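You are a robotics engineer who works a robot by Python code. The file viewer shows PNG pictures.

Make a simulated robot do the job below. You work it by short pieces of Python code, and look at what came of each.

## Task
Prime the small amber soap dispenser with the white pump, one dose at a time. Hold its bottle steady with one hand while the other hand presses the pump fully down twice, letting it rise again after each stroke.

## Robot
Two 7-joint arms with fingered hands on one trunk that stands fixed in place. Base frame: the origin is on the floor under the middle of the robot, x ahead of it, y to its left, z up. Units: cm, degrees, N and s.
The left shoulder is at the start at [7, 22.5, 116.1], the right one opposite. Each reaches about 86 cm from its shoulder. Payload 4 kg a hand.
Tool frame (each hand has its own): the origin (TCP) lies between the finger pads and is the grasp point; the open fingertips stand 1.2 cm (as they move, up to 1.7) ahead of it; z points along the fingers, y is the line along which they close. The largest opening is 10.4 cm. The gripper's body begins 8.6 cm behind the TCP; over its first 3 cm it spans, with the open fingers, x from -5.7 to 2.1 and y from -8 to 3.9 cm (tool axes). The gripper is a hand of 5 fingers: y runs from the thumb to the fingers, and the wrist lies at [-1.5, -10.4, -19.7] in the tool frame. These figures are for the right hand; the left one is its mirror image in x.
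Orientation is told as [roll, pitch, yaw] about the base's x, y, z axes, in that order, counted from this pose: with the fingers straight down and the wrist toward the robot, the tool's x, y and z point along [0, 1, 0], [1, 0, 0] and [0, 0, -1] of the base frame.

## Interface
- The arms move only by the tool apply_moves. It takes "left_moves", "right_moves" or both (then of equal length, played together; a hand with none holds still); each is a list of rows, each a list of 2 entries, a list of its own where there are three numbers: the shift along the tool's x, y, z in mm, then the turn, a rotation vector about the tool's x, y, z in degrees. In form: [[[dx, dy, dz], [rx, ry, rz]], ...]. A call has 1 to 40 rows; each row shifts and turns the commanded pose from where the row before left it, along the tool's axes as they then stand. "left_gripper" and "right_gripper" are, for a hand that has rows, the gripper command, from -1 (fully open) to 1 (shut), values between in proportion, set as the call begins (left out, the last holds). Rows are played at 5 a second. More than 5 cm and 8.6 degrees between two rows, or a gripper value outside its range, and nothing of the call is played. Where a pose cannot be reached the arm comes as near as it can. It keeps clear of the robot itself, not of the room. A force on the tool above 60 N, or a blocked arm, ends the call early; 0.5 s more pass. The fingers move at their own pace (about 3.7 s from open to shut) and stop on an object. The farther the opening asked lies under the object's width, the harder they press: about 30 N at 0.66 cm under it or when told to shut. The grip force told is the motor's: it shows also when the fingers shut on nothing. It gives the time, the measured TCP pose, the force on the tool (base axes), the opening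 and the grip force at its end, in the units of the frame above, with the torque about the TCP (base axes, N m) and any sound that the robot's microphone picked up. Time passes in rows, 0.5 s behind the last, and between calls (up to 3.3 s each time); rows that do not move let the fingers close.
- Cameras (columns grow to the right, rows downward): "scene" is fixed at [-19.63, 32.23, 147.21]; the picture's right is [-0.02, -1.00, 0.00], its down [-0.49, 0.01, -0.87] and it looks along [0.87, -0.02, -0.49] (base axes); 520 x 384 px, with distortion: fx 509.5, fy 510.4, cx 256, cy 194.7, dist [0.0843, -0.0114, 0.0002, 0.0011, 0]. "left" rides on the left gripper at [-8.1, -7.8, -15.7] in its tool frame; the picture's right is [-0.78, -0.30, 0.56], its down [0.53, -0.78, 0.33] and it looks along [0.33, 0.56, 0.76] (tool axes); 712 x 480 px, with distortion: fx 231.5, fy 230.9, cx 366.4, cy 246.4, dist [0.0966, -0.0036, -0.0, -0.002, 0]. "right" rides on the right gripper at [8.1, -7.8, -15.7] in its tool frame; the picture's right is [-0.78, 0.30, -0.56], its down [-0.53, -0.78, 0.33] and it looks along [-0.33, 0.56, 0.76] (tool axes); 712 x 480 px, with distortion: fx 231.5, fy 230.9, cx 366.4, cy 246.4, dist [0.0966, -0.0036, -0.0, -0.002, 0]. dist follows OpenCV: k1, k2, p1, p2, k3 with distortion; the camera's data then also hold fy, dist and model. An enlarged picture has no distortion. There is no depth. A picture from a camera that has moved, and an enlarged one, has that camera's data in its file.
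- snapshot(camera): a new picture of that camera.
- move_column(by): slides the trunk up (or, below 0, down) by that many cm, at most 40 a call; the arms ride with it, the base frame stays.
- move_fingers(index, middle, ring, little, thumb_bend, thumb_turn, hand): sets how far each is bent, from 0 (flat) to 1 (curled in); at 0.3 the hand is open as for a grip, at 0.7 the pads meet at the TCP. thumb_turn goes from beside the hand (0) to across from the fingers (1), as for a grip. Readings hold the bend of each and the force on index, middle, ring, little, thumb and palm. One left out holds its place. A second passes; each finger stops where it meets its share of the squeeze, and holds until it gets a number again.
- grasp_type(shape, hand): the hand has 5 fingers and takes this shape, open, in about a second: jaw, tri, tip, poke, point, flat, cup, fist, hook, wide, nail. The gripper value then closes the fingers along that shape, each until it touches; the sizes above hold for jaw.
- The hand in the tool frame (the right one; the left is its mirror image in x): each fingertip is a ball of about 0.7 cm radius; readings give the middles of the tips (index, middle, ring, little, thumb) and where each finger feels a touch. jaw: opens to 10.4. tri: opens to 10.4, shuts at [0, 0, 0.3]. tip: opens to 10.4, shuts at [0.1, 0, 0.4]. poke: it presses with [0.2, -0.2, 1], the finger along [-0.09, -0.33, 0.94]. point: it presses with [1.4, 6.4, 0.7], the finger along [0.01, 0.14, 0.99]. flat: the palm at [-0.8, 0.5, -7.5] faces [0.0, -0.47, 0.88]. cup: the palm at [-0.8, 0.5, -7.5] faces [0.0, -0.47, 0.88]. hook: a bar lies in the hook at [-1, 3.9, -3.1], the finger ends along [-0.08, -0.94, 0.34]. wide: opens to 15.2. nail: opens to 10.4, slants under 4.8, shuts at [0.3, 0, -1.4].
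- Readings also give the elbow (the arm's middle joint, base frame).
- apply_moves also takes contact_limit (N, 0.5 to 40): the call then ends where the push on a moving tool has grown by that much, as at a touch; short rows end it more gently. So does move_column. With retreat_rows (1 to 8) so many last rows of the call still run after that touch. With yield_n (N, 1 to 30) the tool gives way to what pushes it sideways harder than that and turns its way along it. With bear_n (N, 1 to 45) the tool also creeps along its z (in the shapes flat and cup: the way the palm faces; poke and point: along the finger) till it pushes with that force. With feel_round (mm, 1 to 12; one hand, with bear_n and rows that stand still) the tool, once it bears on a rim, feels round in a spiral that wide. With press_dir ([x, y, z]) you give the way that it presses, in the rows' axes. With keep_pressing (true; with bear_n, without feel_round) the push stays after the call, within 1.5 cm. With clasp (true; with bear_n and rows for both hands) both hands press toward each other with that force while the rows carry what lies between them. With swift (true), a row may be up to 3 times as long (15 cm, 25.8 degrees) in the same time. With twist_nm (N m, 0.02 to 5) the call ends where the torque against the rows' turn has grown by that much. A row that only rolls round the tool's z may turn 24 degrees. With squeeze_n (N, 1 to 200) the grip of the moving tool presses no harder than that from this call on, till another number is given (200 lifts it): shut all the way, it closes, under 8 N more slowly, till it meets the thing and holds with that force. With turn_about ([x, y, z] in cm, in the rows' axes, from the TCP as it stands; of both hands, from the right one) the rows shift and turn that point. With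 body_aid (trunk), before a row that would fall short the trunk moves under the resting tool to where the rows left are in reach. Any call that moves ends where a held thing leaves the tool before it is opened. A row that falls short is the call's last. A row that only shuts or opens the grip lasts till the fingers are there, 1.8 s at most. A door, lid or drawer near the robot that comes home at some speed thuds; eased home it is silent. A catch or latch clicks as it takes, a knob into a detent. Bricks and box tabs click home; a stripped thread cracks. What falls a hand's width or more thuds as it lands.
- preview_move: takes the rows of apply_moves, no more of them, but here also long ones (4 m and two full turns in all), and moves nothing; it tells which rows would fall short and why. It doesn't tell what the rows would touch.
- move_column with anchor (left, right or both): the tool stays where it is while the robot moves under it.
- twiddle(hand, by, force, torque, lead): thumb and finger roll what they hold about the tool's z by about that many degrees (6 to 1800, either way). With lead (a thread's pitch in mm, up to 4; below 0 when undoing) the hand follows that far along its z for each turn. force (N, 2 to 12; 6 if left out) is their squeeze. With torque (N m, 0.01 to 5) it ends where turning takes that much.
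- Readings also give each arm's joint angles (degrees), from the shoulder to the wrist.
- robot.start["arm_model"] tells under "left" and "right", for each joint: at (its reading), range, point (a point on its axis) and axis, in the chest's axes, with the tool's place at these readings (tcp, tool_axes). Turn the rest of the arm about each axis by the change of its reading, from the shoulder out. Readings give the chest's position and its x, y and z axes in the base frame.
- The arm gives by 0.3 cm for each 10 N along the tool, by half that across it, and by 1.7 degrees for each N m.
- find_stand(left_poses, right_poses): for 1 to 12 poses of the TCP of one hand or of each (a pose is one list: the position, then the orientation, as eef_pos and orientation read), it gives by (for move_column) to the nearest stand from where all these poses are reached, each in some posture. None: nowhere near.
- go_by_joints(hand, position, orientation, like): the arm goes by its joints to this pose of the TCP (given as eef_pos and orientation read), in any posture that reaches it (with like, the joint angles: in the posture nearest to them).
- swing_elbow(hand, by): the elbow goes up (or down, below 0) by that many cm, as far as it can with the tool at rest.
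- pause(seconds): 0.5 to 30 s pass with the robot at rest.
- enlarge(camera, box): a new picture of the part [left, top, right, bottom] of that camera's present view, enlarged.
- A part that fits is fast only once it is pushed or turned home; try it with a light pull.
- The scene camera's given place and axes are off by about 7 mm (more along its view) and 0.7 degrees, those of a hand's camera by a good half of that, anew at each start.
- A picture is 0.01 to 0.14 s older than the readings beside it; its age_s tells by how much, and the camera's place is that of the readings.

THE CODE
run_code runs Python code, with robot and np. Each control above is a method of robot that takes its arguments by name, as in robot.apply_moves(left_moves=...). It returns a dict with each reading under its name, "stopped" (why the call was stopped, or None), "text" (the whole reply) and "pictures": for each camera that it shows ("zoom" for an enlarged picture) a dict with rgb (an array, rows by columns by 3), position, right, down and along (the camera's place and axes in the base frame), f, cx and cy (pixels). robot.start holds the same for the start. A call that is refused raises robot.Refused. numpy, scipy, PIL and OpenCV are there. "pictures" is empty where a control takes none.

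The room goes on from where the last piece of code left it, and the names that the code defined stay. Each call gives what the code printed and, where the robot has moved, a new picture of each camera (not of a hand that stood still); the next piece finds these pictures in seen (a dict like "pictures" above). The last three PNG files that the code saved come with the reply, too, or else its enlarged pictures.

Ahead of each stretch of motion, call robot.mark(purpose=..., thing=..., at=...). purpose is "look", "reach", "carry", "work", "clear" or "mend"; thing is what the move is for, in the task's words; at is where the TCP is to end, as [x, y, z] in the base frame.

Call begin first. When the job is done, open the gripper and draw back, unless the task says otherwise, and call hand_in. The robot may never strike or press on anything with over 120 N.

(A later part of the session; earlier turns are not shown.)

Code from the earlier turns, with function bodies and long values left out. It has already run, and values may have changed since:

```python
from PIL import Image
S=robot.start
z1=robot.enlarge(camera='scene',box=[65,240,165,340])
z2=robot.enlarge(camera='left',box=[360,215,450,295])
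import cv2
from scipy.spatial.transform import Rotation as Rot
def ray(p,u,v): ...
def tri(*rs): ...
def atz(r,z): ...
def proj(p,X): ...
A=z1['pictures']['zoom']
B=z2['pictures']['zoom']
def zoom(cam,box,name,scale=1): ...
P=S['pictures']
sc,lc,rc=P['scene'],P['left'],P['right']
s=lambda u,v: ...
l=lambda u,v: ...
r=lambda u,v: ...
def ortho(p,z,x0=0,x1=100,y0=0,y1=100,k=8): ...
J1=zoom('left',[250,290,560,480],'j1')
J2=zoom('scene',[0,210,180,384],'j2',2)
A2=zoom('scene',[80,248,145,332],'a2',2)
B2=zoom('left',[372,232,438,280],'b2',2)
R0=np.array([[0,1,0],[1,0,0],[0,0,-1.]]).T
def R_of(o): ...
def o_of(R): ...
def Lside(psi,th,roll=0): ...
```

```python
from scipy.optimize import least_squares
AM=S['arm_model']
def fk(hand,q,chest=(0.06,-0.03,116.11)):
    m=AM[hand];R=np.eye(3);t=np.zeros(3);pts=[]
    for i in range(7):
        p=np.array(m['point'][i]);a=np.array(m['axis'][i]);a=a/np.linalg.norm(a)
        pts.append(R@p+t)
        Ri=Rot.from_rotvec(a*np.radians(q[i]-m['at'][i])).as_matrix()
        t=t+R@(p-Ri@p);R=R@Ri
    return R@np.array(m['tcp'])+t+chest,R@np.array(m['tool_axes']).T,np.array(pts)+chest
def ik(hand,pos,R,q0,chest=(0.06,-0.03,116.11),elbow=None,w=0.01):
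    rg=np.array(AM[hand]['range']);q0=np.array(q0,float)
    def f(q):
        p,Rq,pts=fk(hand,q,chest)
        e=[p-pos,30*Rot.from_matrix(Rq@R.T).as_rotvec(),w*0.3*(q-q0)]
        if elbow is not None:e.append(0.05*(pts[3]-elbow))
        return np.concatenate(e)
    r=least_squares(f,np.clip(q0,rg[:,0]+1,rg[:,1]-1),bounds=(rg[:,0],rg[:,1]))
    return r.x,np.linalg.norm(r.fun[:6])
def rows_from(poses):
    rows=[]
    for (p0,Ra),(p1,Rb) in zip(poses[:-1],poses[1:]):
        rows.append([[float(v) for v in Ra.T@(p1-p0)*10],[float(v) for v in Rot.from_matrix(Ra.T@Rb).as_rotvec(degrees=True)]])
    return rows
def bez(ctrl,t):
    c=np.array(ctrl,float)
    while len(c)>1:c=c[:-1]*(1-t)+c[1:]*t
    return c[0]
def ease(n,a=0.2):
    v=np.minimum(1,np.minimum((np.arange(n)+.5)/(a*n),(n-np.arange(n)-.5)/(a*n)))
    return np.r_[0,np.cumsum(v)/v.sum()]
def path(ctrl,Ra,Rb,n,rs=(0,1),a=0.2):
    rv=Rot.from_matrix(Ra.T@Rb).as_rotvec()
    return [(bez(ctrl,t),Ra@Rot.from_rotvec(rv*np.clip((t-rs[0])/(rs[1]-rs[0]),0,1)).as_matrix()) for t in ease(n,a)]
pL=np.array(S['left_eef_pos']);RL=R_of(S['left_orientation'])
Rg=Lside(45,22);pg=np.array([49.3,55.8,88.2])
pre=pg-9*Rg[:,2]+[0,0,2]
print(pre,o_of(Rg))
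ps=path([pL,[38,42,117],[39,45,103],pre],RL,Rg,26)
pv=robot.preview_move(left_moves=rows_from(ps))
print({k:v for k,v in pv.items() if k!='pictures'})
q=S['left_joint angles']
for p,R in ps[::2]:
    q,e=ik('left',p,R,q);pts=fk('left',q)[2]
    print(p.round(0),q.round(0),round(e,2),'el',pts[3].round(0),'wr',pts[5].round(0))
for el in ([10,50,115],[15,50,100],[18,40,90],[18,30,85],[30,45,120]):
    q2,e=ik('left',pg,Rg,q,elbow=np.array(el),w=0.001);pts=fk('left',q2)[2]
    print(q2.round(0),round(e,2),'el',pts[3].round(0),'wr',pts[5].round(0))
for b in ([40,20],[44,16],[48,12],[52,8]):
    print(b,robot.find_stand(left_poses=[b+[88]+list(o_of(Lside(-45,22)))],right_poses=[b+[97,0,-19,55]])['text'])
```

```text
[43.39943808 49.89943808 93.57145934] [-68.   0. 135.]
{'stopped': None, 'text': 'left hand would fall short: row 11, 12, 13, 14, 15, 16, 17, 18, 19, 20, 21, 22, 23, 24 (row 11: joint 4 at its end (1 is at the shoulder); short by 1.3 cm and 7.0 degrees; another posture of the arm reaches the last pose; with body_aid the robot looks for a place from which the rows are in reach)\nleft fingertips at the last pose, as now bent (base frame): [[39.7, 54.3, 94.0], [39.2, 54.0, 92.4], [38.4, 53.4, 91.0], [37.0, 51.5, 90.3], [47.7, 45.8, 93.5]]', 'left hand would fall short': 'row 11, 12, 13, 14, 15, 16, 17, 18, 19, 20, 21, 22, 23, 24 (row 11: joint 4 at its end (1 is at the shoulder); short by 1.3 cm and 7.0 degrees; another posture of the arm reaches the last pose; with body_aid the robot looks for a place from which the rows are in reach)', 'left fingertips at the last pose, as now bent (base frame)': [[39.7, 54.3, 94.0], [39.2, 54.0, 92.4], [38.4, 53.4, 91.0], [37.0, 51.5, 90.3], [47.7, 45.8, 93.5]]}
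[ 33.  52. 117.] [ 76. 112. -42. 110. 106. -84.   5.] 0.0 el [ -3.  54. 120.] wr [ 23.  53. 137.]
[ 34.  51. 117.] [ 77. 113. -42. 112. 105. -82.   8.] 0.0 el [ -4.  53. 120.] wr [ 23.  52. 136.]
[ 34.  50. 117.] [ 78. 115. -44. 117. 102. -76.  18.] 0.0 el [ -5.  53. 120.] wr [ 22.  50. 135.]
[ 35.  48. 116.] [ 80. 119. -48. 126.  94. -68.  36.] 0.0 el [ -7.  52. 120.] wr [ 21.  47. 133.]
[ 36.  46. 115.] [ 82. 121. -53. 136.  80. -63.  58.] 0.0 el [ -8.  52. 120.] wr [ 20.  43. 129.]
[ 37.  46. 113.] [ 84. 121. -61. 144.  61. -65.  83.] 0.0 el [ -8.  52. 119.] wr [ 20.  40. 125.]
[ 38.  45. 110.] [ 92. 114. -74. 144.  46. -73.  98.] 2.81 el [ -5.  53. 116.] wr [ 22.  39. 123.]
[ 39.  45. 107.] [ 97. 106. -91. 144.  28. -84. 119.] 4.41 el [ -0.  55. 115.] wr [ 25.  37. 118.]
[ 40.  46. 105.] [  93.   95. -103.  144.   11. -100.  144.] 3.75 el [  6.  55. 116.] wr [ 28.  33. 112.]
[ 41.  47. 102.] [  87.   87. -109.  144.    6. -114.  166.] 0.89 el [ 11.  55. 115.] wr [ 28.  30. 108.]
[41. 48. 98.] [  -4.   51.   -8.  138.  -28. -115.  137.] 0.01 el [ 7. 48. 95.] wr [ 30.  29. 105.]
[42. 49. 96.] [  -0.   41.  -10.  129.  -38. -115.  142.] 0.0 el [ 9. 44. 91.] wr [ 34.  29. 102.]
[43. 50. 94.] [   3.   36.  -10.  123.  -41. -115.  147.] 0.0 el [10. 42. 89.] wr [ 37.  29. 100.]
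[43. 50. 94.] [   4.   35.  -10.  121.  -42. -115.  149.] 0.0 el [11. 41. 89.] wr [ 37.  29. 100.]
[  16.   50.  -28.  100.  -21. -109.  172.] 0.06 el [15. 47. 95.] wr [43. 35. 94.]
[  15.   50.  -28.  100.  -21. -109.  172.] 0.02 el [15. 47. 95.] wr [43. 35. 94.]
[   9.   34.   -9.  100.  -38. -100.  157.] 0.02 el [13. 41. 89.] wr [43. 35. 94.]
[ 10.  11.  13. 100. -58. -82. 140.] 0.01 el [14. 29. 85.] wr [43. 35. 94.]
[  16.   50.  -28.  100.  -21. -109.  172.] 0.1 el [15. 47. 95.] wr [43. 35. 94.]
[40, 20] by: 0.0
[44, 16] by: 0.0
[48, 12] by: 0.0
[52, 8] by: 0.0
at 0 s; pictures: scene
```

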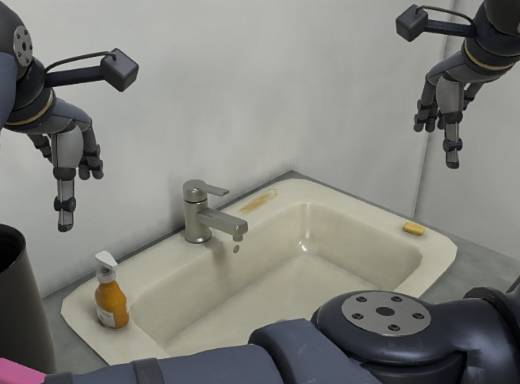

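```python
# jug rim circle
rj=[ray(J1,*p) for p in [(72,142),(52,190),(44,260),(55,335),(85,388),(130,409),(180,398),(235,355),(249,295),(254,215)]]+[ray(J2,(u+.5)/2-.5,(v+.5)/2-.5) for u,v in [(0,54),(60,62),(110,82),(140,112),(152,150),(135,200),(90,255),(0,312)]]
def fj(x): return [np.linalg.norm((o+d*(x[2]-o[2])/d[2])[:2]-x[:2])-x[3] for o,d in rj]
r_=least_squares(fj,[33,68,107,8]);print('jug',r_.x.round(1),np.round(r_.fun,1))
a2=lambda u,v:ray(A2,(u+.5)/2-.5,(v+.5)/2-.5)
b2=lambda u,v:ray(B2,(u+.5)/2-.5,(v+.5)/2-.5)
F={'hl_a':((512,170),(606,366)),'hl_b':((560,150),(632,290)),'lab_top':((523,593),(911,714)),'lab_low':((546,721),(1019,787)),'lab2_top':((640,506),(981,501)),'lab2_low':((656,600),(1056,558)),'noz':((545,226),(688,376))}
for k,(a,b) in F.items():print(k,tri(a2(*a),b2(*b)))
print('head outline',[atz(b2(*p),97.3)[:2] for p in [(210,315),(270,148),(400,165),(632,290),(606,366),(320,360)]])
print('base outline',[atz(b2(*p),83.8)[:2] for p in [(800,793),(880,812),(960,817),(1040,795),(1090,735),(1120,640),(1100,565)]])
print('base outline',[atz(a2(*p),83.8)[:2] for p in [(400,645),(440,692),(490,730),(550,744),(620,727),(665,690),(677,650)]])
for h in (10,15,20,25):
    ch=(0.06,-0.03,116.11+h);print('h',h)
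    for el in ([15,50,115],[18,40,100],[18,28,95]):
        for pp,RR in ((pg,Rg),(np.array([48,12,88.2]),Lside(-45,22))):
            q2,e=ik('left',pp,RR,[10,30,-10,90,-40,-80,140],chest=ch,elbow=np.array(el),w=0.001);pts=fk('left',q2,ch)[2]
            print(q2.round(0),round(e,2),'el',pts[3].round(0),'wr',pts[5].round(0))
C1=zoom('right',[0,220,400,420],'c1',2)
C2=zoom('left',[500,60,712,370],'c2',2)
Image.fromarray(ortho(rc,84,x0=15,x1=95,y0=-25,y1=55,k=10)).save('o.png')
```

```text
jug [ 31.4  65.9 110.7   7.1] [ 0.2  0.1 -0.1 -0.1 -0.1 -0.2 -0.1  0.5  0.3  0.3  0.3  0.1 -0.1 -0.3
 -0.3 -0.3 -0.1  0. ]
hl_a (array([46.57, 53.55, 97.2 ]), [0.26, 0.26])
hl_b (array([47.08, 52.92, 97.23]), [0.16, 0.16])
lab_top (array([46.64, 54.76, 87.52]), [0.18, 0.18])
lab_low (array([46.69, 54.79, 84.33]), [0.17, 0.17])
lab2_top (array([47.87, 52.79, 88.48]), [0.15, 0.15])
lab2_low (array([48.04, 52.84, 86.04]), [0.14, 0.14])
noz (array([46.85, 53.25, 95.76]), [0.23, 0.23])
head outline [array([49.41, 56.58]), array([50.64, 55.35]), array([49.62, 54.23]), array([47.06, 52.74]), array([46.54, 53.26]), array([48.29, 55.74])]
base outline [array([48.27, 57.1 ]), array([47.55, 56.34]), array([46.99, 55.52]), array([46.73, 54.58]), array([47.05, 53.75]), array([47.87, 52.94]), array([48.79, 52.74])]
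base outline [array([49.35, 58.41]), array([48.05, 57.34]), array([47.02, 56.16]), array([46.63, 54.95]), array([47.05, 53.73]), array([48.02, 53.08]), array([49.1 , 53.06])]
h 10
[  8.  32. -16.  85. -39. -93. 172.] 0.09 el [13. 40. 98.] wr [43. 35. 94.]
[ 17.  46. -72. 115. -47. -59. 172.] 0.05 el [ 15.  45. 103.] wr [27. 18. 94.]
[  8.  32. -15.  85. -39. -93. 172.] 0.02 el [13. 39. 98.] wr [43. 35. 94.]
[ 17.  46. -71. 114. -47. -59. 172.] 0.02 el [ 15.  45. 103.] wr [27. 18. 94.]
[  8.   7.  15.  85. -66. -71. 156.] 0.01 el [13. 27. 94.] wr [43. 35. 94.]
[ -6.  34. -41. 114. -47. -43. 153.] 0.05 el [ 6. 40. 98.] wr [27. 18. 94.]
h 15
[  7.  20.  -4.  75. -52. -81. 172.] 0.14 el [ 13.  34. 101.] wr [43. 35. 94.]
[  5.  39. -58. 105. -56. -48. 172.] 0.1 el [ 10.  42. 105.] wr [27. 18. 94.]
[  7.  20.  -4.  75. -53. -80. 172.] 0.04 el [ 13.  34. 101.] wr [43. 35. 94.]
[  4.  39. -57. 105. -56. -48. 172.] 0.04 el [ 10.  42. 104.] wr [27. 18. 94.]
[  9.   6.  15.  75. -69. -68. 165.] 0.01 el [14. 27. 99.] wr [43. 35. 94.]
[ -6.  31. -42. 105. -58. -38. 163.] 0.05 el [  5.  38. 102.] wr [27. 18. 94.]
h 20
[ 12.   2.  22.  64. -79. -60. 172.] 0.56 el [ 16.  25. 104.] wr [43. 35. 95.]
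[ -7.  26. -40.  94. -70. -32. 172.] 0.26 el [  5.  36. 106.] wr [27. 18. 94.]
[ 13.   1.  25.  64. -82. -58. 172.] 0.48 el [ 16.  24. 104.] wr [43. 35. 95.]
[ -8.  25. -38.  94. -71. -31. 172.] 0.16 el [  4.  35. 106.] wr [27. 18. 94.]
[ 14.  -2.  29.  64. -86. -56. 172.] 0.4 el [ 17.  23. 104.] wr [43. 35. 95.]
[ -9.  24. -36.  94. -72. -29. 172.] 0.05 el [  4.  35. 106.] wr [27. 18. 94.]
h 25
[ 15.  -2.  33.  59. -88. -51. 172.] 3.13 el [ 17.  22. 110.] wr [43. 36. 98.]
[-13.  11. -21.  85. -86. -15. 172.] 1.65 el [  1.  28. 109.] wr [28. 18. 96.]
[ 15.  -2.  34.  59. -89. -51. 172.] 3.13 el [ 17.  22. 110.] wr [43. 36. 98.]
[-14.   9. -20.  85. -87. -13. 172.] 1.63 el [  1.  27. 109.] wr [28. 18. 96.]
[ 16.  -3.  35.  59. -89. -51. 172.] 3.13 el [ 18.  22. 110.] wr [43. 36. 98.]
[-14.   8. -18.  85. -89. -11. 172.] 1.61 el [  1.  26. 109.] wr [28. 18. 96.]
at 0 s; pictures: c1.png, c2.png, o.png
```

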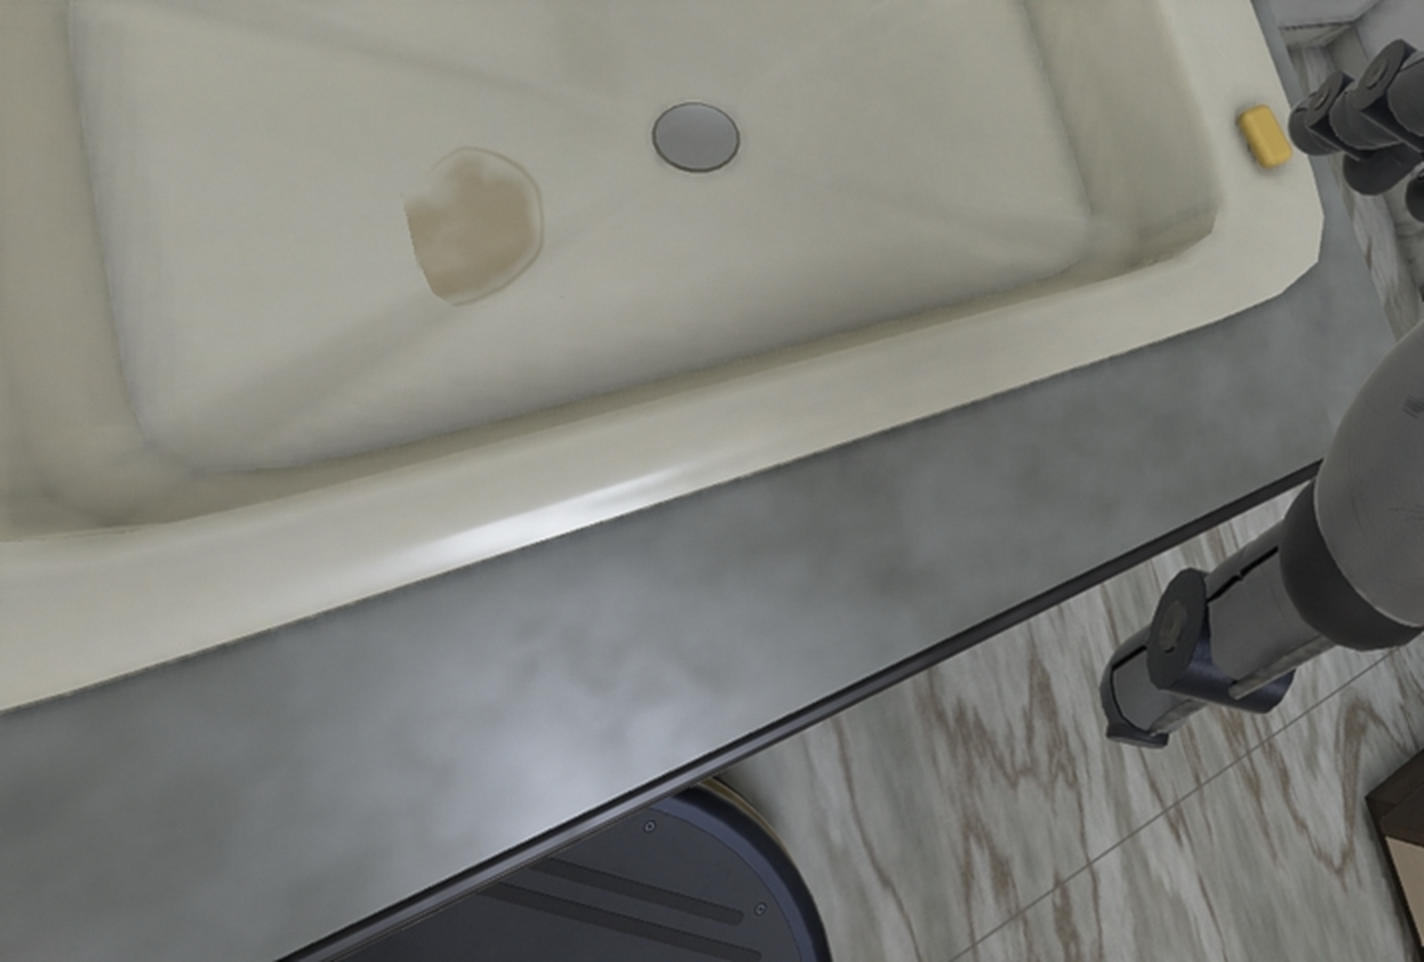

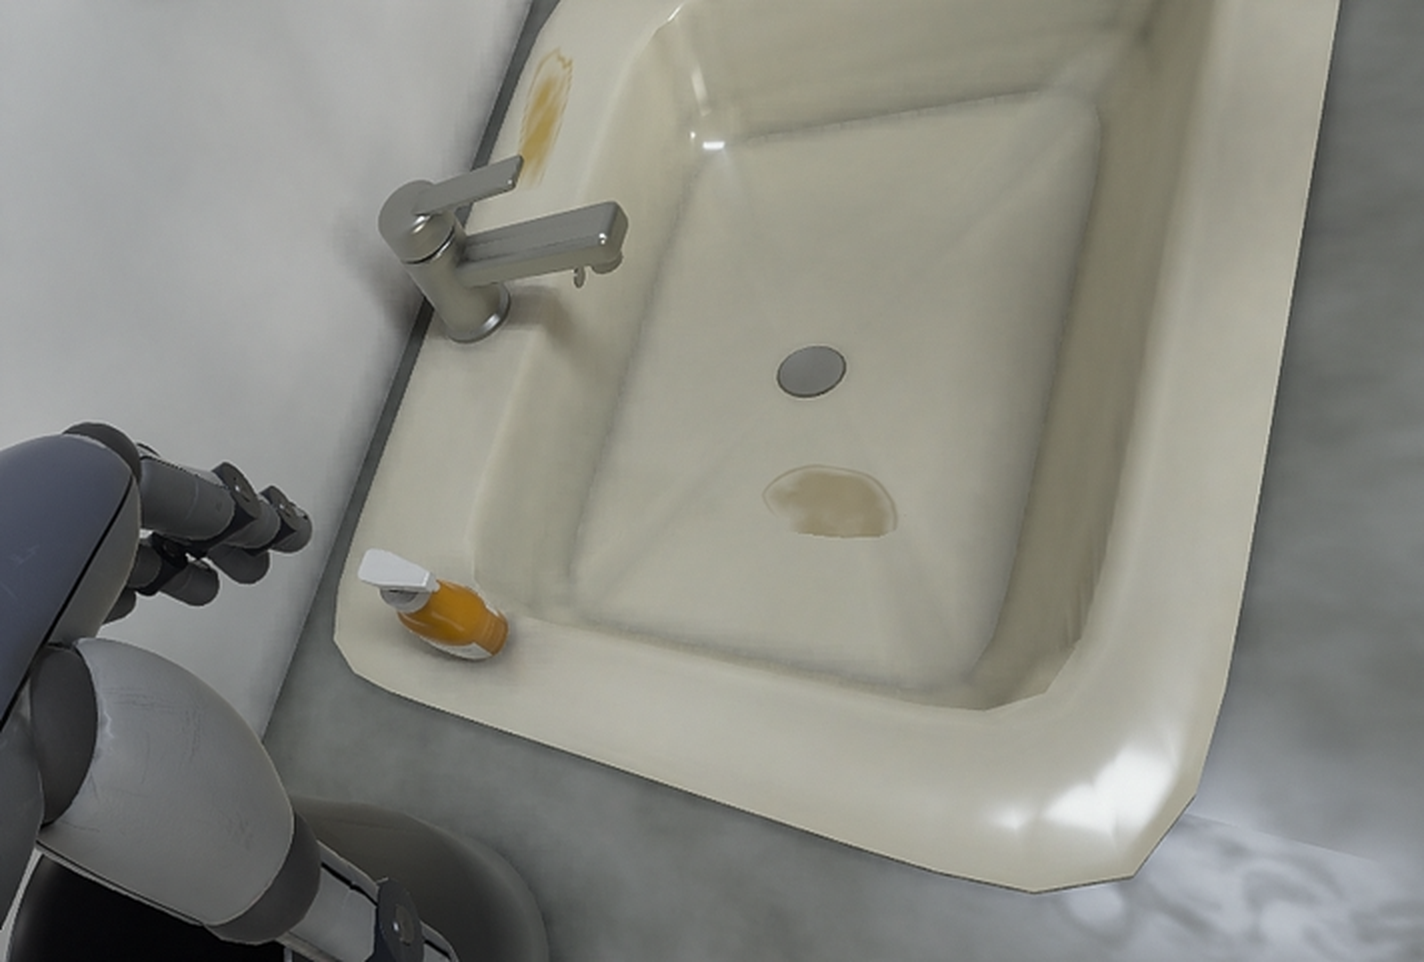

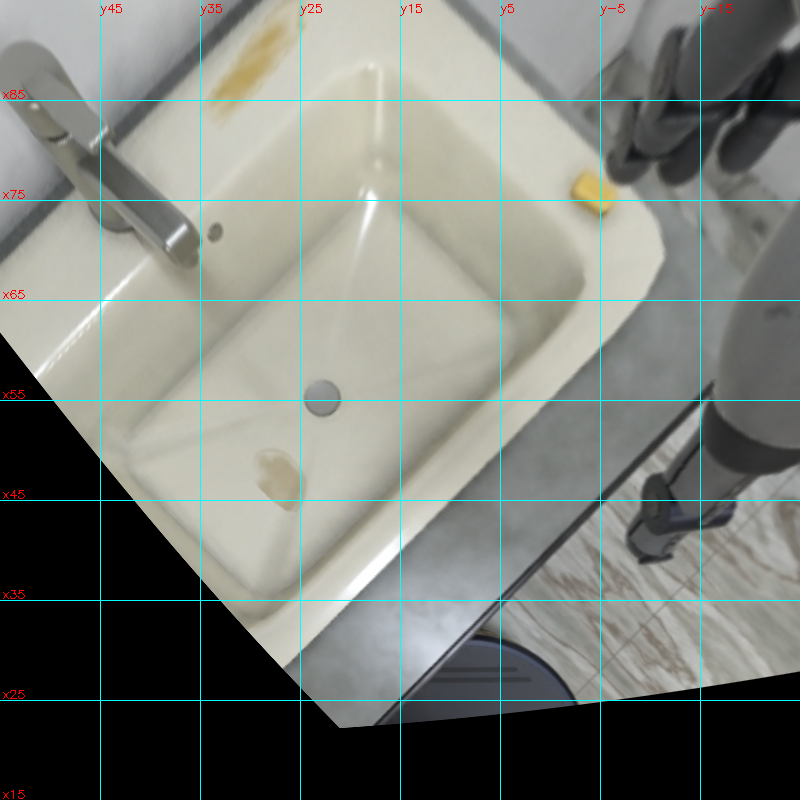

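```python
def seg_d(p,a,b):
    a=np.array(a,float);b=np.array(b,float);t=np.clip((p-a)@(b-a)/((b-a)@(b-a)),0,1);return np.linalg.norm(p-a-t*(b-a))
def cyl_d(p,c,r,top):
    dr=np.linalg.norm(p[:2]-c)-r;dz=p[2]-top
    return np.hypot(max(dr,0),max(dz,0)) if (dr>0 or dz>0) else max(dr,dz)
def spheres(hand,q,ch):
    p,R,pts=fk(hand,q,ch);m=1 if hand=='right' else -1
    H=[([0.6,5.9,.3],1),([-4.3,5.7,-1.9],1),([-2.8,6,0],1),([0,-6,.2],1),([0,-5,-6],2),([0.5,4,-7],2),([-4,3,-8],2),([-1.5,-2,-11],4.3),([8.1,-7.8,-15.7],1.5),([8.8,-8.9,-17.2],3.2)]
    o=[(p+R@(np.array(h)*[m,1,1]),r) for h,r in H]
    for a,b,r in ((1,3,6),(3,5,5.5),(5,6,4.5)):
        o+=[(pts[a]*(1-t)+pts[b]*t,r) for t in np.linspace(0,1,7)]
    return o
def clear(hand,q,ch):
    o=spheres(hand,q,ch)
    return {k:round(float(v),1) for k,v in dict(jug=min(cyl_d(p,[31.4,65.9],8,111)-r for p,r in o),spray=min(cyl_d(p,[17.5,55],6.5,106)-r for p,r in o),wall=min((126-p[0]-p[1])/1.414-r for p,r in o),top=min(p[2]-84-r for p,r in o),bottle=min(cyl_d(p,[49,55.2],3.5,97.5)-r for p,r in o),tap=min(seg_d(p,[66,34,96],[75,43,96])-4-r for p,r in o)).items()}
ch=(0.06,-0.03,134.11)
pg=np.array([49.35,55.55,88.4]);pre=pg-9*Rg[:,2]+[0,0,1.0]
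qg,e=ik('left',pre,Rg,[5,30,-15,90,130,95,-5],chest=ch,w=0.001);print(pre,qg.round(0),e)
q0=np.array(S['left_joint angles'])
qa,e=ik('left',pL,RL,q0,chest=ch,w=0.002);print(qa.round(0),e)
for nm,qs in (('ride',q0),('anchor',qa)):
    print(nm)
    for t in np.linspace(0,1,13):
        q=qs*(1-t)+qg*t;p,R,pts=fk('left',q,ch)
        print(p.round(0),'el',pts[3].round(0),clear('left',q,ch),round(seg_d(p,fk('left',qs,ch)[0],pre),1))
```

```text
[43.44943808 49.64943808 92.77145934] [ -2.  26. -16.  93. 133.  97.  -4.] 1.843918684245862e-06
[ 76. 122. -77. 122.  96. -50.   1.] 7.718001360351533e-05
ride
[ 33.  51. 135.] el [ -3.  54. 138.] {'jug': 23.8, 'spray': 28.1, 'wall': 21.1, 'top': 44.1, 'bottle': 36.9, 'tap': 45.1} 0.0
[ 42.  47. 136.] el [  1.  55. 138.] {'jug': 24.5, 'spray': 26.9, 'wall': 18.7, 'top': 44.1, 'bottle': 37.5, 'tap': 41.1} 9.2
[ 48.  42. 136.] el [  5.  55. 137.] {'jug': 27.1, 'spray': 25.3, 'wall': 17.5, 'top': 44.1, 'bottle': 36.6, 'tap': 39.5} 17.5
[ 54.  38. 137.] el [  9.  55. 135.] {'jug': 23.4, 'spray': 23.1, 'wall': 16.7, 'top': 44.1, 'bottle': 37.3, 'tap': 36.4} 24.6
[ 58.  35. 138.] el [ 12.  55. 132.] {'jug': 19.6, 'spray': 20.3, 'wall': 15.6, 'top': 42.3, 'bottle': 38.3, 'tap': 34.3} 30.0
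[ 62.  33. 138.] el [ 14.  54. 129.] {'jug': 15.8, 'spray': 16.9, 'wall': 13.8, 'top': 38.9, 'bottle': 33.4, 'tap': 33.1} 33.6
[ 65.  34. 137.] el [ 16.  53. 125.] {'jug': 12.5, 'spray': 13.0, 'wall': 11.2, 'top': 35.0, 'bottle': 28.6, 'tap': 31.7} 35.3
[ 67.  37. 134.] el [ 17.  51. 121.] {'jug': 9.9, 'spray': 8.9, 'wall': 8.3, 'top': 30.9, 'bottle': 24.0, 'tap': 27.1} 35.0
[ 67.  41. 128.] el [ 17.  49. 117.] {'jug': 9.0, 'spray': 4.8, 'wall': 5.9, 'top': 26.8, 'bottle': 19.9, 'tap': 22.1} 32.7
[ 65.  45. 121.] el [ 16.  46. 113.] {'jug': 10.2, 'spray': 1.3, 'wall': 5.2, 'top': 22.8, 'bottle': 17.0, 'tap': 17.6} 28.2
[ 61.  48. 111.] el [ 14.  43. 109.] {'jug': 13.2, 'spray': 0.7, 'wall': 7.4, 'top': 19.2, 'bottle': 8.3, 'tap': 12.3} 21.3
[ 54.  50. 102.] el [ 11.  40. 106.] {'jug': 10.9, 'spray': 3.9, 'wall': 12.7, 'top': 12.6, 'bottle': -0.9, 'tap': 10.5} 11.9
[43. 50. 93.] el [  8.  36. 104.] {'jug': 5.3, 'spray': 8.4, 'wall': 21.8, 'top': 4.5, 'bottle': 4.9, 'tap': 16.8} 0.0
anchor
[ 33.  52. 117.] el [ -8.  51. 138.] {'jug': 7.5, 'spray': 10.5, 'wall': 21.1, 'top': 31.8, 'bottle': 19.6, 'tap': 32.9} 0.0
[ 41.  48. 119.] el [ -4.  53. 139.] {'jug': 10.8, 'spray': 15.8, 'wall': 18.6, 'top': 32.6, 'bottle': 21.4, 'tap': 28.2} 8.5
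[ 47.  43. 121.] el [  1.  55. 138.] {'jug': 16.8, 'spray': 22.8, 'wall': 17.5, 'top': 33.4, 'bottle': 22.0, 'tap': 25.8} 16.6
[ 53.  39. 123.] el [  5.  55. 136.] {'jug': 18.7, 'spray': 22.7, 'wall': 17.0, 'top': 34.4, 'bottle': 24.2, 'tap': 25.0} 23.9
[ 57.  35. 125.] el [  9.  55. 134.] {'jug': 17.0, 'spray': 20.6, 'wall': 16.7, 'top': 35.7, 'bottle': 27.9, 'tap': 23.0} 30.0
[ 60.  32. 127.] el [ 12.  55. 130.] {'jug': 14.8, 'spray': 17.7, 'wall': 15.8, 'top': 36.9, 'bottle': 26.2, 'tap': 22.7} 34.4
[ 63.  32. 127.] el [ 14.  54. 127.] {'jug': 12.3, 'spray': 14.2, 'wall': 14.2, 'top': 34.2, 'bottle': 23.5, 'tap': 22.8} 36.7
[ 64.  34. 127.] el [ 16.  52. 122.] {'jug': 10.1, 'spray': 10.2, 'wall': 12.1, 'top': 30.5, 'bottle': 21.1, 'tap': 22.1} 36.7
[ 65.  38. 124.] el [ 16.  50. 118.] {'jug': 9.3, 'spray': 5.8, 'wall': 9.8, 'top': 26.5, 'bottle': 19.2, 'tap': 19.5} 34.4
[ 63.  42. 118.] el [ 15.  47. 114.] {'jug': 10.6, 'spray': 1.8, 'wall': 8.6, 'top': 22.3, 'bottle': 16.5, 'tap': 15.5} 29.6
[ 60.  46. 111.] el [ 14.  44. 110.] {'jug': 13.7, 'spray': 0.5, 'wall': 9.9, 'top': 18.0, 'bottle': 8.3, 'tap': 10.8} 22.2
[ 53.  49. 102.] el [ 11.  40. 107.] {'jug': 11.5, 'spray': 3.6, 'wall': 13.9, 'top': 12.8, 'bottle': -0.7, 'tap': 10.0} 12.2
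[43. 50. 93.] el [  8.  36. 104.] {'jug': 5.3, 'spray': 8.4, 'wall': 21.8, 'top': 4.5, 'bottle': 4.9, 'tap': 16.8} 0.0
at 0 s; pictures: none, as the robot has not moved
```

```python
def sim(hand,ps,q,ch,step=2):
    for i,(p,R) in enumerate(ps):
        q,e=ik(hand,p,R,q,chest=ch);pts=fk(hand,q,ch)[2]
        if i%step==0 or i==len(ps)-1: print(p.round(0),q.round(0),round(e,1),'el',pts[3].round(0),list(clear(hand,q,ch).values()))
    return q
for h in (8,11,14):
    dz=np.array([0,0,h]);ch=np.array([0.06,-0.03,116.11+h])
    Rg=Lside(45,24);pre=pg-9*Rg[:,2]+[0,0,1.0]
    ps=path([pL+dz,[46,50,114+h],[42,48,106],pre],RL,Rg,24)
    Rp=Lside(-40,24);pp=np.array([46,3,87.])
    ps2=path([pre,pg],Rg,Rg,3)[1:]+path([pg,pg+[0,0,7],pp+[0,6,8],pp],Rg,Rp,13)[1:]
    print(h,robot.preview_move(left_moves=rows_from(ps+ps2))['text'])
    if h==11: sim('left',ps+ps2,q0,ch)
```

```text
8 every row is in reach
left fingertips at the last pose, as now bent (base frame): [[50.1, 7.1, 79.4], [49.7, 7.6, 77.8], [48.9, 8.3, 76.4], [46.9, 9.6, 75.8], [42.3, -1.6, 78.9]]
11 every row is in reach
left fingertips at the last pose, as now bent (base frame): [[50.1, 7.1, 76.4], [49.7, 7.6, 74.8], [49.0, 8.3, 73.4], [47.0, 9.6, 72.8], [42.3, -1.7, 75.9]]
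[ 33.  52. 128.] [ 76. 112. -42. 110. 106. -84.   5.] 0.0 el [ -3.  54. 131.] [17.1, 21.2, 21.1, 37.1, 30.1, 39.9]
[ 34.  51. 128.] [ 77. 112. -43. 111. 104. -81.   8.] 0.0 el [ -4.  53. 131.] [16.9, 21.0, 20.5, 37.1, 29.9, 39.4]
[ 36.  51. 127.] [ 77. 114. -46. 115.  99. -73.  18.] 0.0 el [ -4.  53. 131.] [16.0, 20.3, 19.3, 37.1, 29.1, 38.1]
[ 39.  51. 125.] [ 77. 116. -53. 122.  87. -62.  38.] 0.0 el [ -5.  53. 131.] [14.6, 19.4, 18.2, 37.1, 27.3, 36.2]
[ 41.  50. 122.] [ 78. 117. -62. 130.  66. -56.  65.] 0.0 el [ -6.  53. 131.] [13.4, 18.6, 17.6, 34.8, 24.3, 34.2]
[ 42.  50. 118.] [ 80. 114. -75. 137.  41. -59.  95.] 0.0 el [ -5.  53. 130.] [9.9, 18.4, 17.6, 30.9, 20.4, 30.8]
[ 43.  49. 114.] [ 80. 109. -87. 141.  18. -71. 123.] 0.0 el [ -1.  54. 129.] [6.0, 14.9, 17.8, 26.8, 16.6, 26.6]
[ 43.  49. 110.] [ 75.  99. -97. 140.   4. -87. 147.] 0.0 el [  4.  55. 128.] [4.0, 11.4, 18.3, 22.6, 12.4, 23.0]
[ 43.  49. 105.] [  70.   87. -103.  135.   -1. -102.  168.] 0.0 el [ 11.  55. 125.] [4.2, 8.4, 19.1, 18.4, 8.2, 20.1]
[ 43.  49. 101.] [  15.   72.  -49.  126.  -10. -112.  172.] 0.0 el [ 11.  53. 116.] [4.8, 2.3, 20.1, 14.4, 5.4, 18.0]
[43. 49. 97.] [   5.   55.  -34.  116.  -22. -114.  172.] 0.0 el [ 10.  49. 107.] [5.1, -2.7, 21.0, 9.2, 4.2, 16.9]
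[43. 50. 94.] [   2.   43.  -26.  109.  -31. -112.  172.] 0.0 el [ 10.  44. 102.] [5.3, 0.7, 21.5, 6.0, 4.7, 16.7]
[44. 50. 93.] [   2.   39.  -23.  106.  -34. -111.  172.] 0.0 el [ 10.  43. 101.] [5.3, 2.2, 21.6, 4.9, 4.8, 16.7]
[48. 54. 90.] [  6.  35. -19.  92. -35. -99. 172.] 0.0 el [ 12.  41. 100.] [5.1, 2.8, 16.0, 1.7, 1.6, 14.8]
[49. 56. 89.] [  8.  34. -17.  86. -36. -93. 171.] 0.0 el [ 13.  40. 100.] [5.4, 3.0, 13.3, 0.6, 1.5, 13.5]
[49. 52. 91.] [  0.  39. -17. 100. -34. -89. 168.] 0.0 el [  9.  43. 101.] [6.9, 2.1, 14.6, 3.1, -1.1, 14.5]
[48. 42. 93.] [ -5.  40. -24. 115. -38. -88. 164.] 0.0 el [  7.  43. 101.] [14.0, 3.5, 21.0, 4.9, 3.3, 11.3]
[47. 28. 93.] [ -4.  34. -38. 121. -47. -87. 159.] 0.0 el [ 7. 40. 99.] [21.8, 5.9, 30.1, 5.1, 16.9, 13.0]
[47. 14. 92.] [ -1.  26. -51. 118. -54. -81. 155.] 0.0 el [ 8. 36. 97.] [24.4, 9.2, 39.5, 3.6, 30.0, 17.5]
[46.  5. 89.] [  3.  23. -59. 111. -55. -69. 155.] 0.0 el [ 9. 34. 96.] [25.0, 10.3, 46.2, 0.5, 35.5, 25.1]
[46.  3. 87.] [  4.  24. -61. 108. -55. -63. 157.] 0.0 el [10. 34. 96.] [24.2, 9.6, 47.5, -1.2, 34.6, 27.1]
14 every row is in reach
left fingertips at the last pose, as now bent (base frame): [[50.1, 7.1, 73.4], [49.7, 7.5, 71.8], [49.0, 8.3, 70.4], [47.0, 9.6, 69.8], [42.3, -1.7, 72.9]]
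at 0 s; pictures: scene
```

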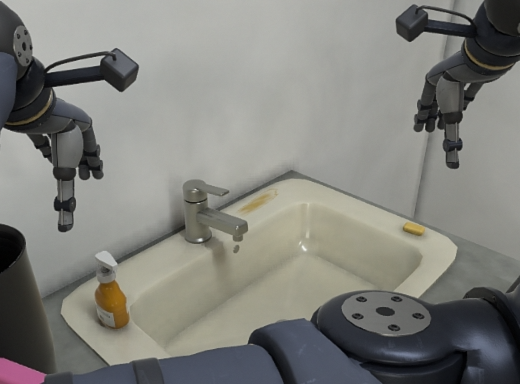

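```python
# upper arm radius from the scene picture
pts=fk('left',q0)[2]
for uv in [(200,1120),(350,1082),(600,1048)]:
    o,d=s(*uv);ax=pts[2]-pts[1];n=np.cross(d,ax);n/=np.linalg.norm(n);print('r',abs((pts[1]-o)@n))
def elbow_circle(p,R,ch,hand='left'):
    m=1 if hand=='left' else -1
    sh=np.array([6.99,22.5*m,0])+ch;w=p+R@np.array([1.5*m,-10.4,-19.7]);d=np.linalg.norm(w-sh);u=(w-sh)/d
    a=(33.06**2-31.06**2+d*d)/(2*d);rr=np.sqrt(33.06**2-a*a)
    e1=np.cross(u,[0,0,1.]);e1/=np.linalg.norm(e1);e2=np.cross(u,e1)
    return d,[sh+a*u+rr*(np.cos(t)*e1+np.sin(t)*e2) for t in np.linspace(0,2*np.pi,90)]
for h in (13,15,17):
  for c1,c2 in (([46,50,114+h],[42,48,106]),([52,44,114+h],[46,41,100])):
    dz=np.array([0,0,h]);ch=np.array([0.06,-0.03,116.11+h])
    ps=path([pL+dz,c1,c2,pre],RL,Rg,24,rs=(0,0.9))
    print(h,c1,robot.preview_move(left_moves=rows_from(ps+ps2))['text'][:200].split('\n')[0])
    print([(int(p[2]),round(float(min(cyl_d(e,[17.5,55.5],5,106) for e in elbow_circle(p,R,ch)[1])),1)) for p,R in (ps+ps2)[10::2]])
```

```text
r 5.6702093661891215
r 5.69977271009193
r 5.159617713644633
13 [46, 50, 127] every row is in reach
[(119, 8.9), (115, 12.8), (110, 12.6), (105, 9.3), (101, 6.2), (96, 4.7), (93, 4.6), (93, 4.6), (89, 4.7), (88, 4.9), (91, 4.8), (93, 5.0), (93, 5.1), (91, 10.5), (88, 14.1), (87, 14.2)]
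13 [52, 44, 127] every row is in reach
[(117, 6.9), (113, 8.4), (108, 7.3), (103, 5.6), (98, 4.7), (95, 4.6), (93, 4.6), (93, 4.6), (89, 4.7), (88, 4.9), (91, 4.8), (93, 5.0), (93, 5.1), (91, 10.5), (88, 14.1), (87, 14.2)]
15 [46, 50, 129] every row is in reach
[(120, 9.6), (116, 13.8), (111, 13.7), (106, 10.5), (101, 7.4), (96, 6.0), (93, 5.9), (93, 5.9), (89, 6.0), (88, 6.3), (91, 5.9), (93, 6.2), (93, 6.2), (91, 10.9), (88, 14.5), (87, 14.7)]
15 [52, 44, 129] every row is in reach
[(119, 7.8), (114, 9.6), (108, 8.7), (103, 7.0), (98, 5.9), (95, 5.8), (93, 5.8), (93, 5.9), (89, 6.0), (88, 6.3), (91, 5.9), (93, 6.2), (93, 6.2), (91, 10.9), (88, 14.5), (87, 14.7)]
17 [46, 50, 131] every row is in reach
[(122, 10.4), (117, 14.8), (111, 14.9), (106, 11.8), (101, 8.7), (96, 7.3), (93, 7.1), (93, 7.1), (89, 7.4), (88, 7.7), (91, 7.2), (93, 7.4), (93, 7.4), (91, 11.4), (88, 15.1), (87, 15.3)]
17 [52, 44, 131] every row is in reach
[(120, 8.9), (115, 10.9), (109, 10.1), (103, 8.3), (99, 7.3), (95, 7.2), (93, 7.1), (93, 7.1), (89, 7.4), (88, 7.7), (91, 7.2), (93, 7.4), (93, 7.4), (91, 11.4), (88, 15.1), (87, 15.3)]
at 0 s; pictures: scene
```

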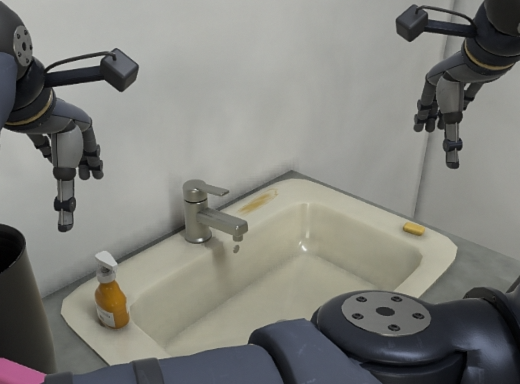

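```python
def show(r,hands=('left',)):
    print('stopped',r['stopped'],'t',r['time_s'],'chest',r['chest position'])
    for hd in hands:
        print({k[len(hd)+1:]:v for k,v in r.items() if k.startswith(hd)})
    print({k:v for k,v in r.items() if not k.startswith(('left','right')) and k not in('stopped','time_s','text','pictures','chest position','chest axes','trunk travel left (down, up)')})
def pose(r,hd): return np.array(r[hd+'_eef_pos']),R_of(r[hd+'_orientation'])
robot.mark(purpose='reach',thing='bottle of the amber soap dispenser',at=[49.3,55.5,88.4])
r1=robot.move_column(by=17);show(r1,('left','right'))
p0,Ra=pose(r1,'left')
ps=path([p0,[44,50,130],[43,49,116],[43,48.5,104]],Ra,Rg,23)
rows=rows_from(ps);print(max(np.linalg.norm(x[1]) for x in rows))
pv=robot.preview_move(left_moves=rows)['text'];print(pv)
if pv.startswith('every row'):
    r2=robot.apply_moves(left_moves=rows,left_gripper=-0.65);show(r2)
```

```text
stopped None t 2.7 chest [0.07, 0.04, 133.15]
{'eef_pos': [33.32, 51.75, 133.91], 'orientation': [0.0, -0.1, 0.1], 'wrist_force': [-0.8, -1.0, -0.1], 'torque': [-0.01, 0.0, 0.01], 'width': 10.37, 'grasp_force': 0.0, 'shape': 'jaw', 'bend': [0.3, 0.3, 0.3, 0.3, 0.3, 0.97], 'finger forces': [0.1, 0.1, 0.1, 0.1, 0.0, 0.1], 'fingertips': [[-0.62, 5.8, 0.28], [1.13, 5.91, 0.46], [2.77, 6.07, 0.09], [4.36, 5.65, -1.9], [0.09, -5.87, 0.18]], 'joint angles': [76.6, 112.0, -41.9, 109.8, 105.7, -84.1, 4.6], 'elbow': [-3.64, 53.8, 136.89]}
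{'eef_pos': [43.61, 6.45, 135.39], 'orientation': [-0.1, -0.1, 0.0], 'wrist_force': [-0.2, 0.4, 0.2], 'torque': [0.02, -0.03, 0.01], 'width': 10.35, 'grasp_force': 0.1, 'shape': 'jaw', 'bend': [0.3, 0.3, 0.3, 0.3, 0.3, 0.97], 'finger forces': [0.1, 0.0, 0.0, 0.0, 0.0, 0.1], 'fingertips': [[0.58, 5.7, 0.32], [-1.12, 5.9, 0.43], [-2.81, 5.87, 0.04], [-4.31, 5.71, -1.97], [-0.02, -5.87, 0.21]], 'joint angles': [123.5, 9.2, -83.1, 100.8, -92.2, 96.8, -88.8], 'elbow': [34.06, -26.0, 151.59]}
{}
7.7258775890616525
left hand would fall short: row 18 (row 18: joint 6 at its end (1 is at the shoulder); short by 1.6 cm and 6.0 degrees; another posture of the arm reaches the last pose; with body_aid the robot looks for a place from which the rows are in reach)
left fingertips at the last pose, as now bent (base frame): [[39.2, 52.8, 104.5], [38.7, 52.4, 103.0], [37.9, 51.7, 101.6], [36.4, 49.9, 101.0], [47.2, 44.2, 104.0]]
at 3 s; pictures: scene, right, left
```

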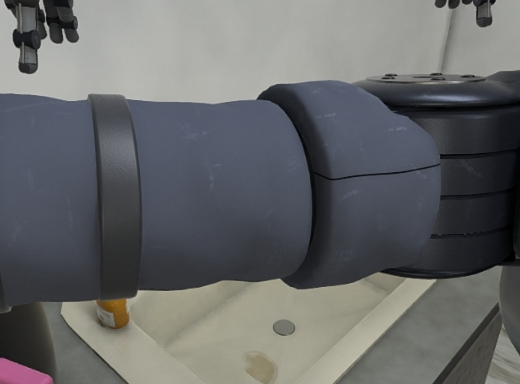

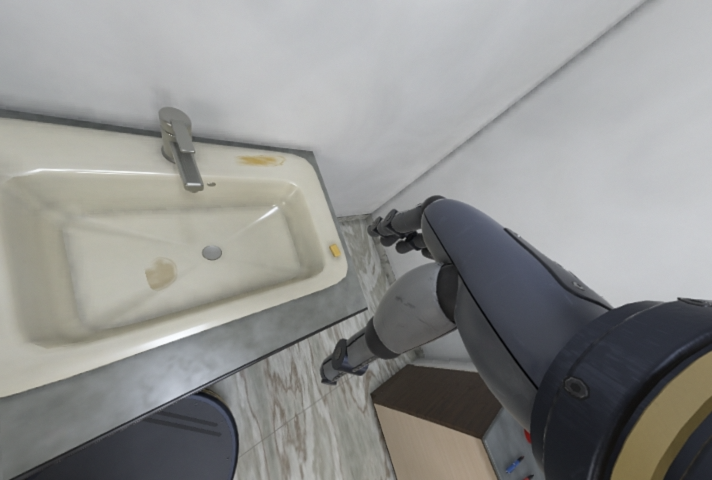

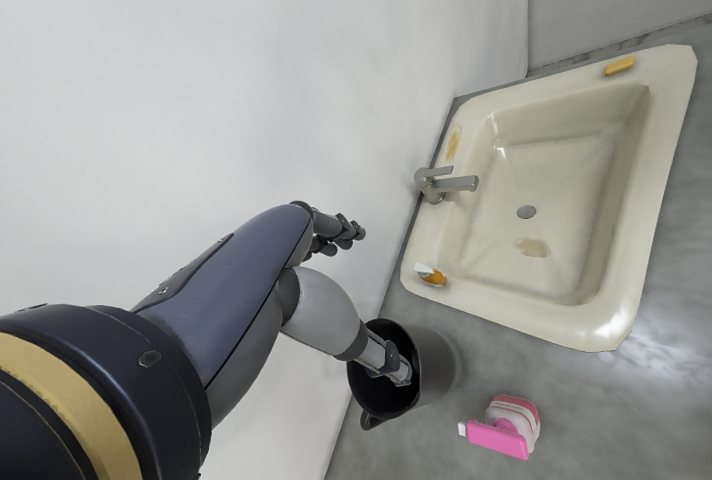

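```python
L1=seen['left'];RC1=seen['right']
B3=zoom('left',[400,250,462,298],'b3',2)
J3=zoom('left',[440,385,560,470],'j3')
for end,rs in (([42.5,48.7,96],1),([42.5,48.7,96],.95),([43.4,49.6,93],.95),([43.4,49.6,93],1)):
    ps=path([p0,[46,50,131],[42,48,108],end],Ra,Rg,24,rs=(0,rs))
    rows=rows_from(ps);print(max(np.linalg.norm(x[1]) for x in rows))
    print(robot.preview_move(left_moves=rows_from(ps+ps2))['text'].split('\n')[0])
```

```text
7.414743973053987
every row is in reach
7.804993655846299
every row is in reach
7.804993655846299
every row is in reach
7.414743973053987
every row is in reach
at 3 s; pictures: scene, b3.png, j3.png
```

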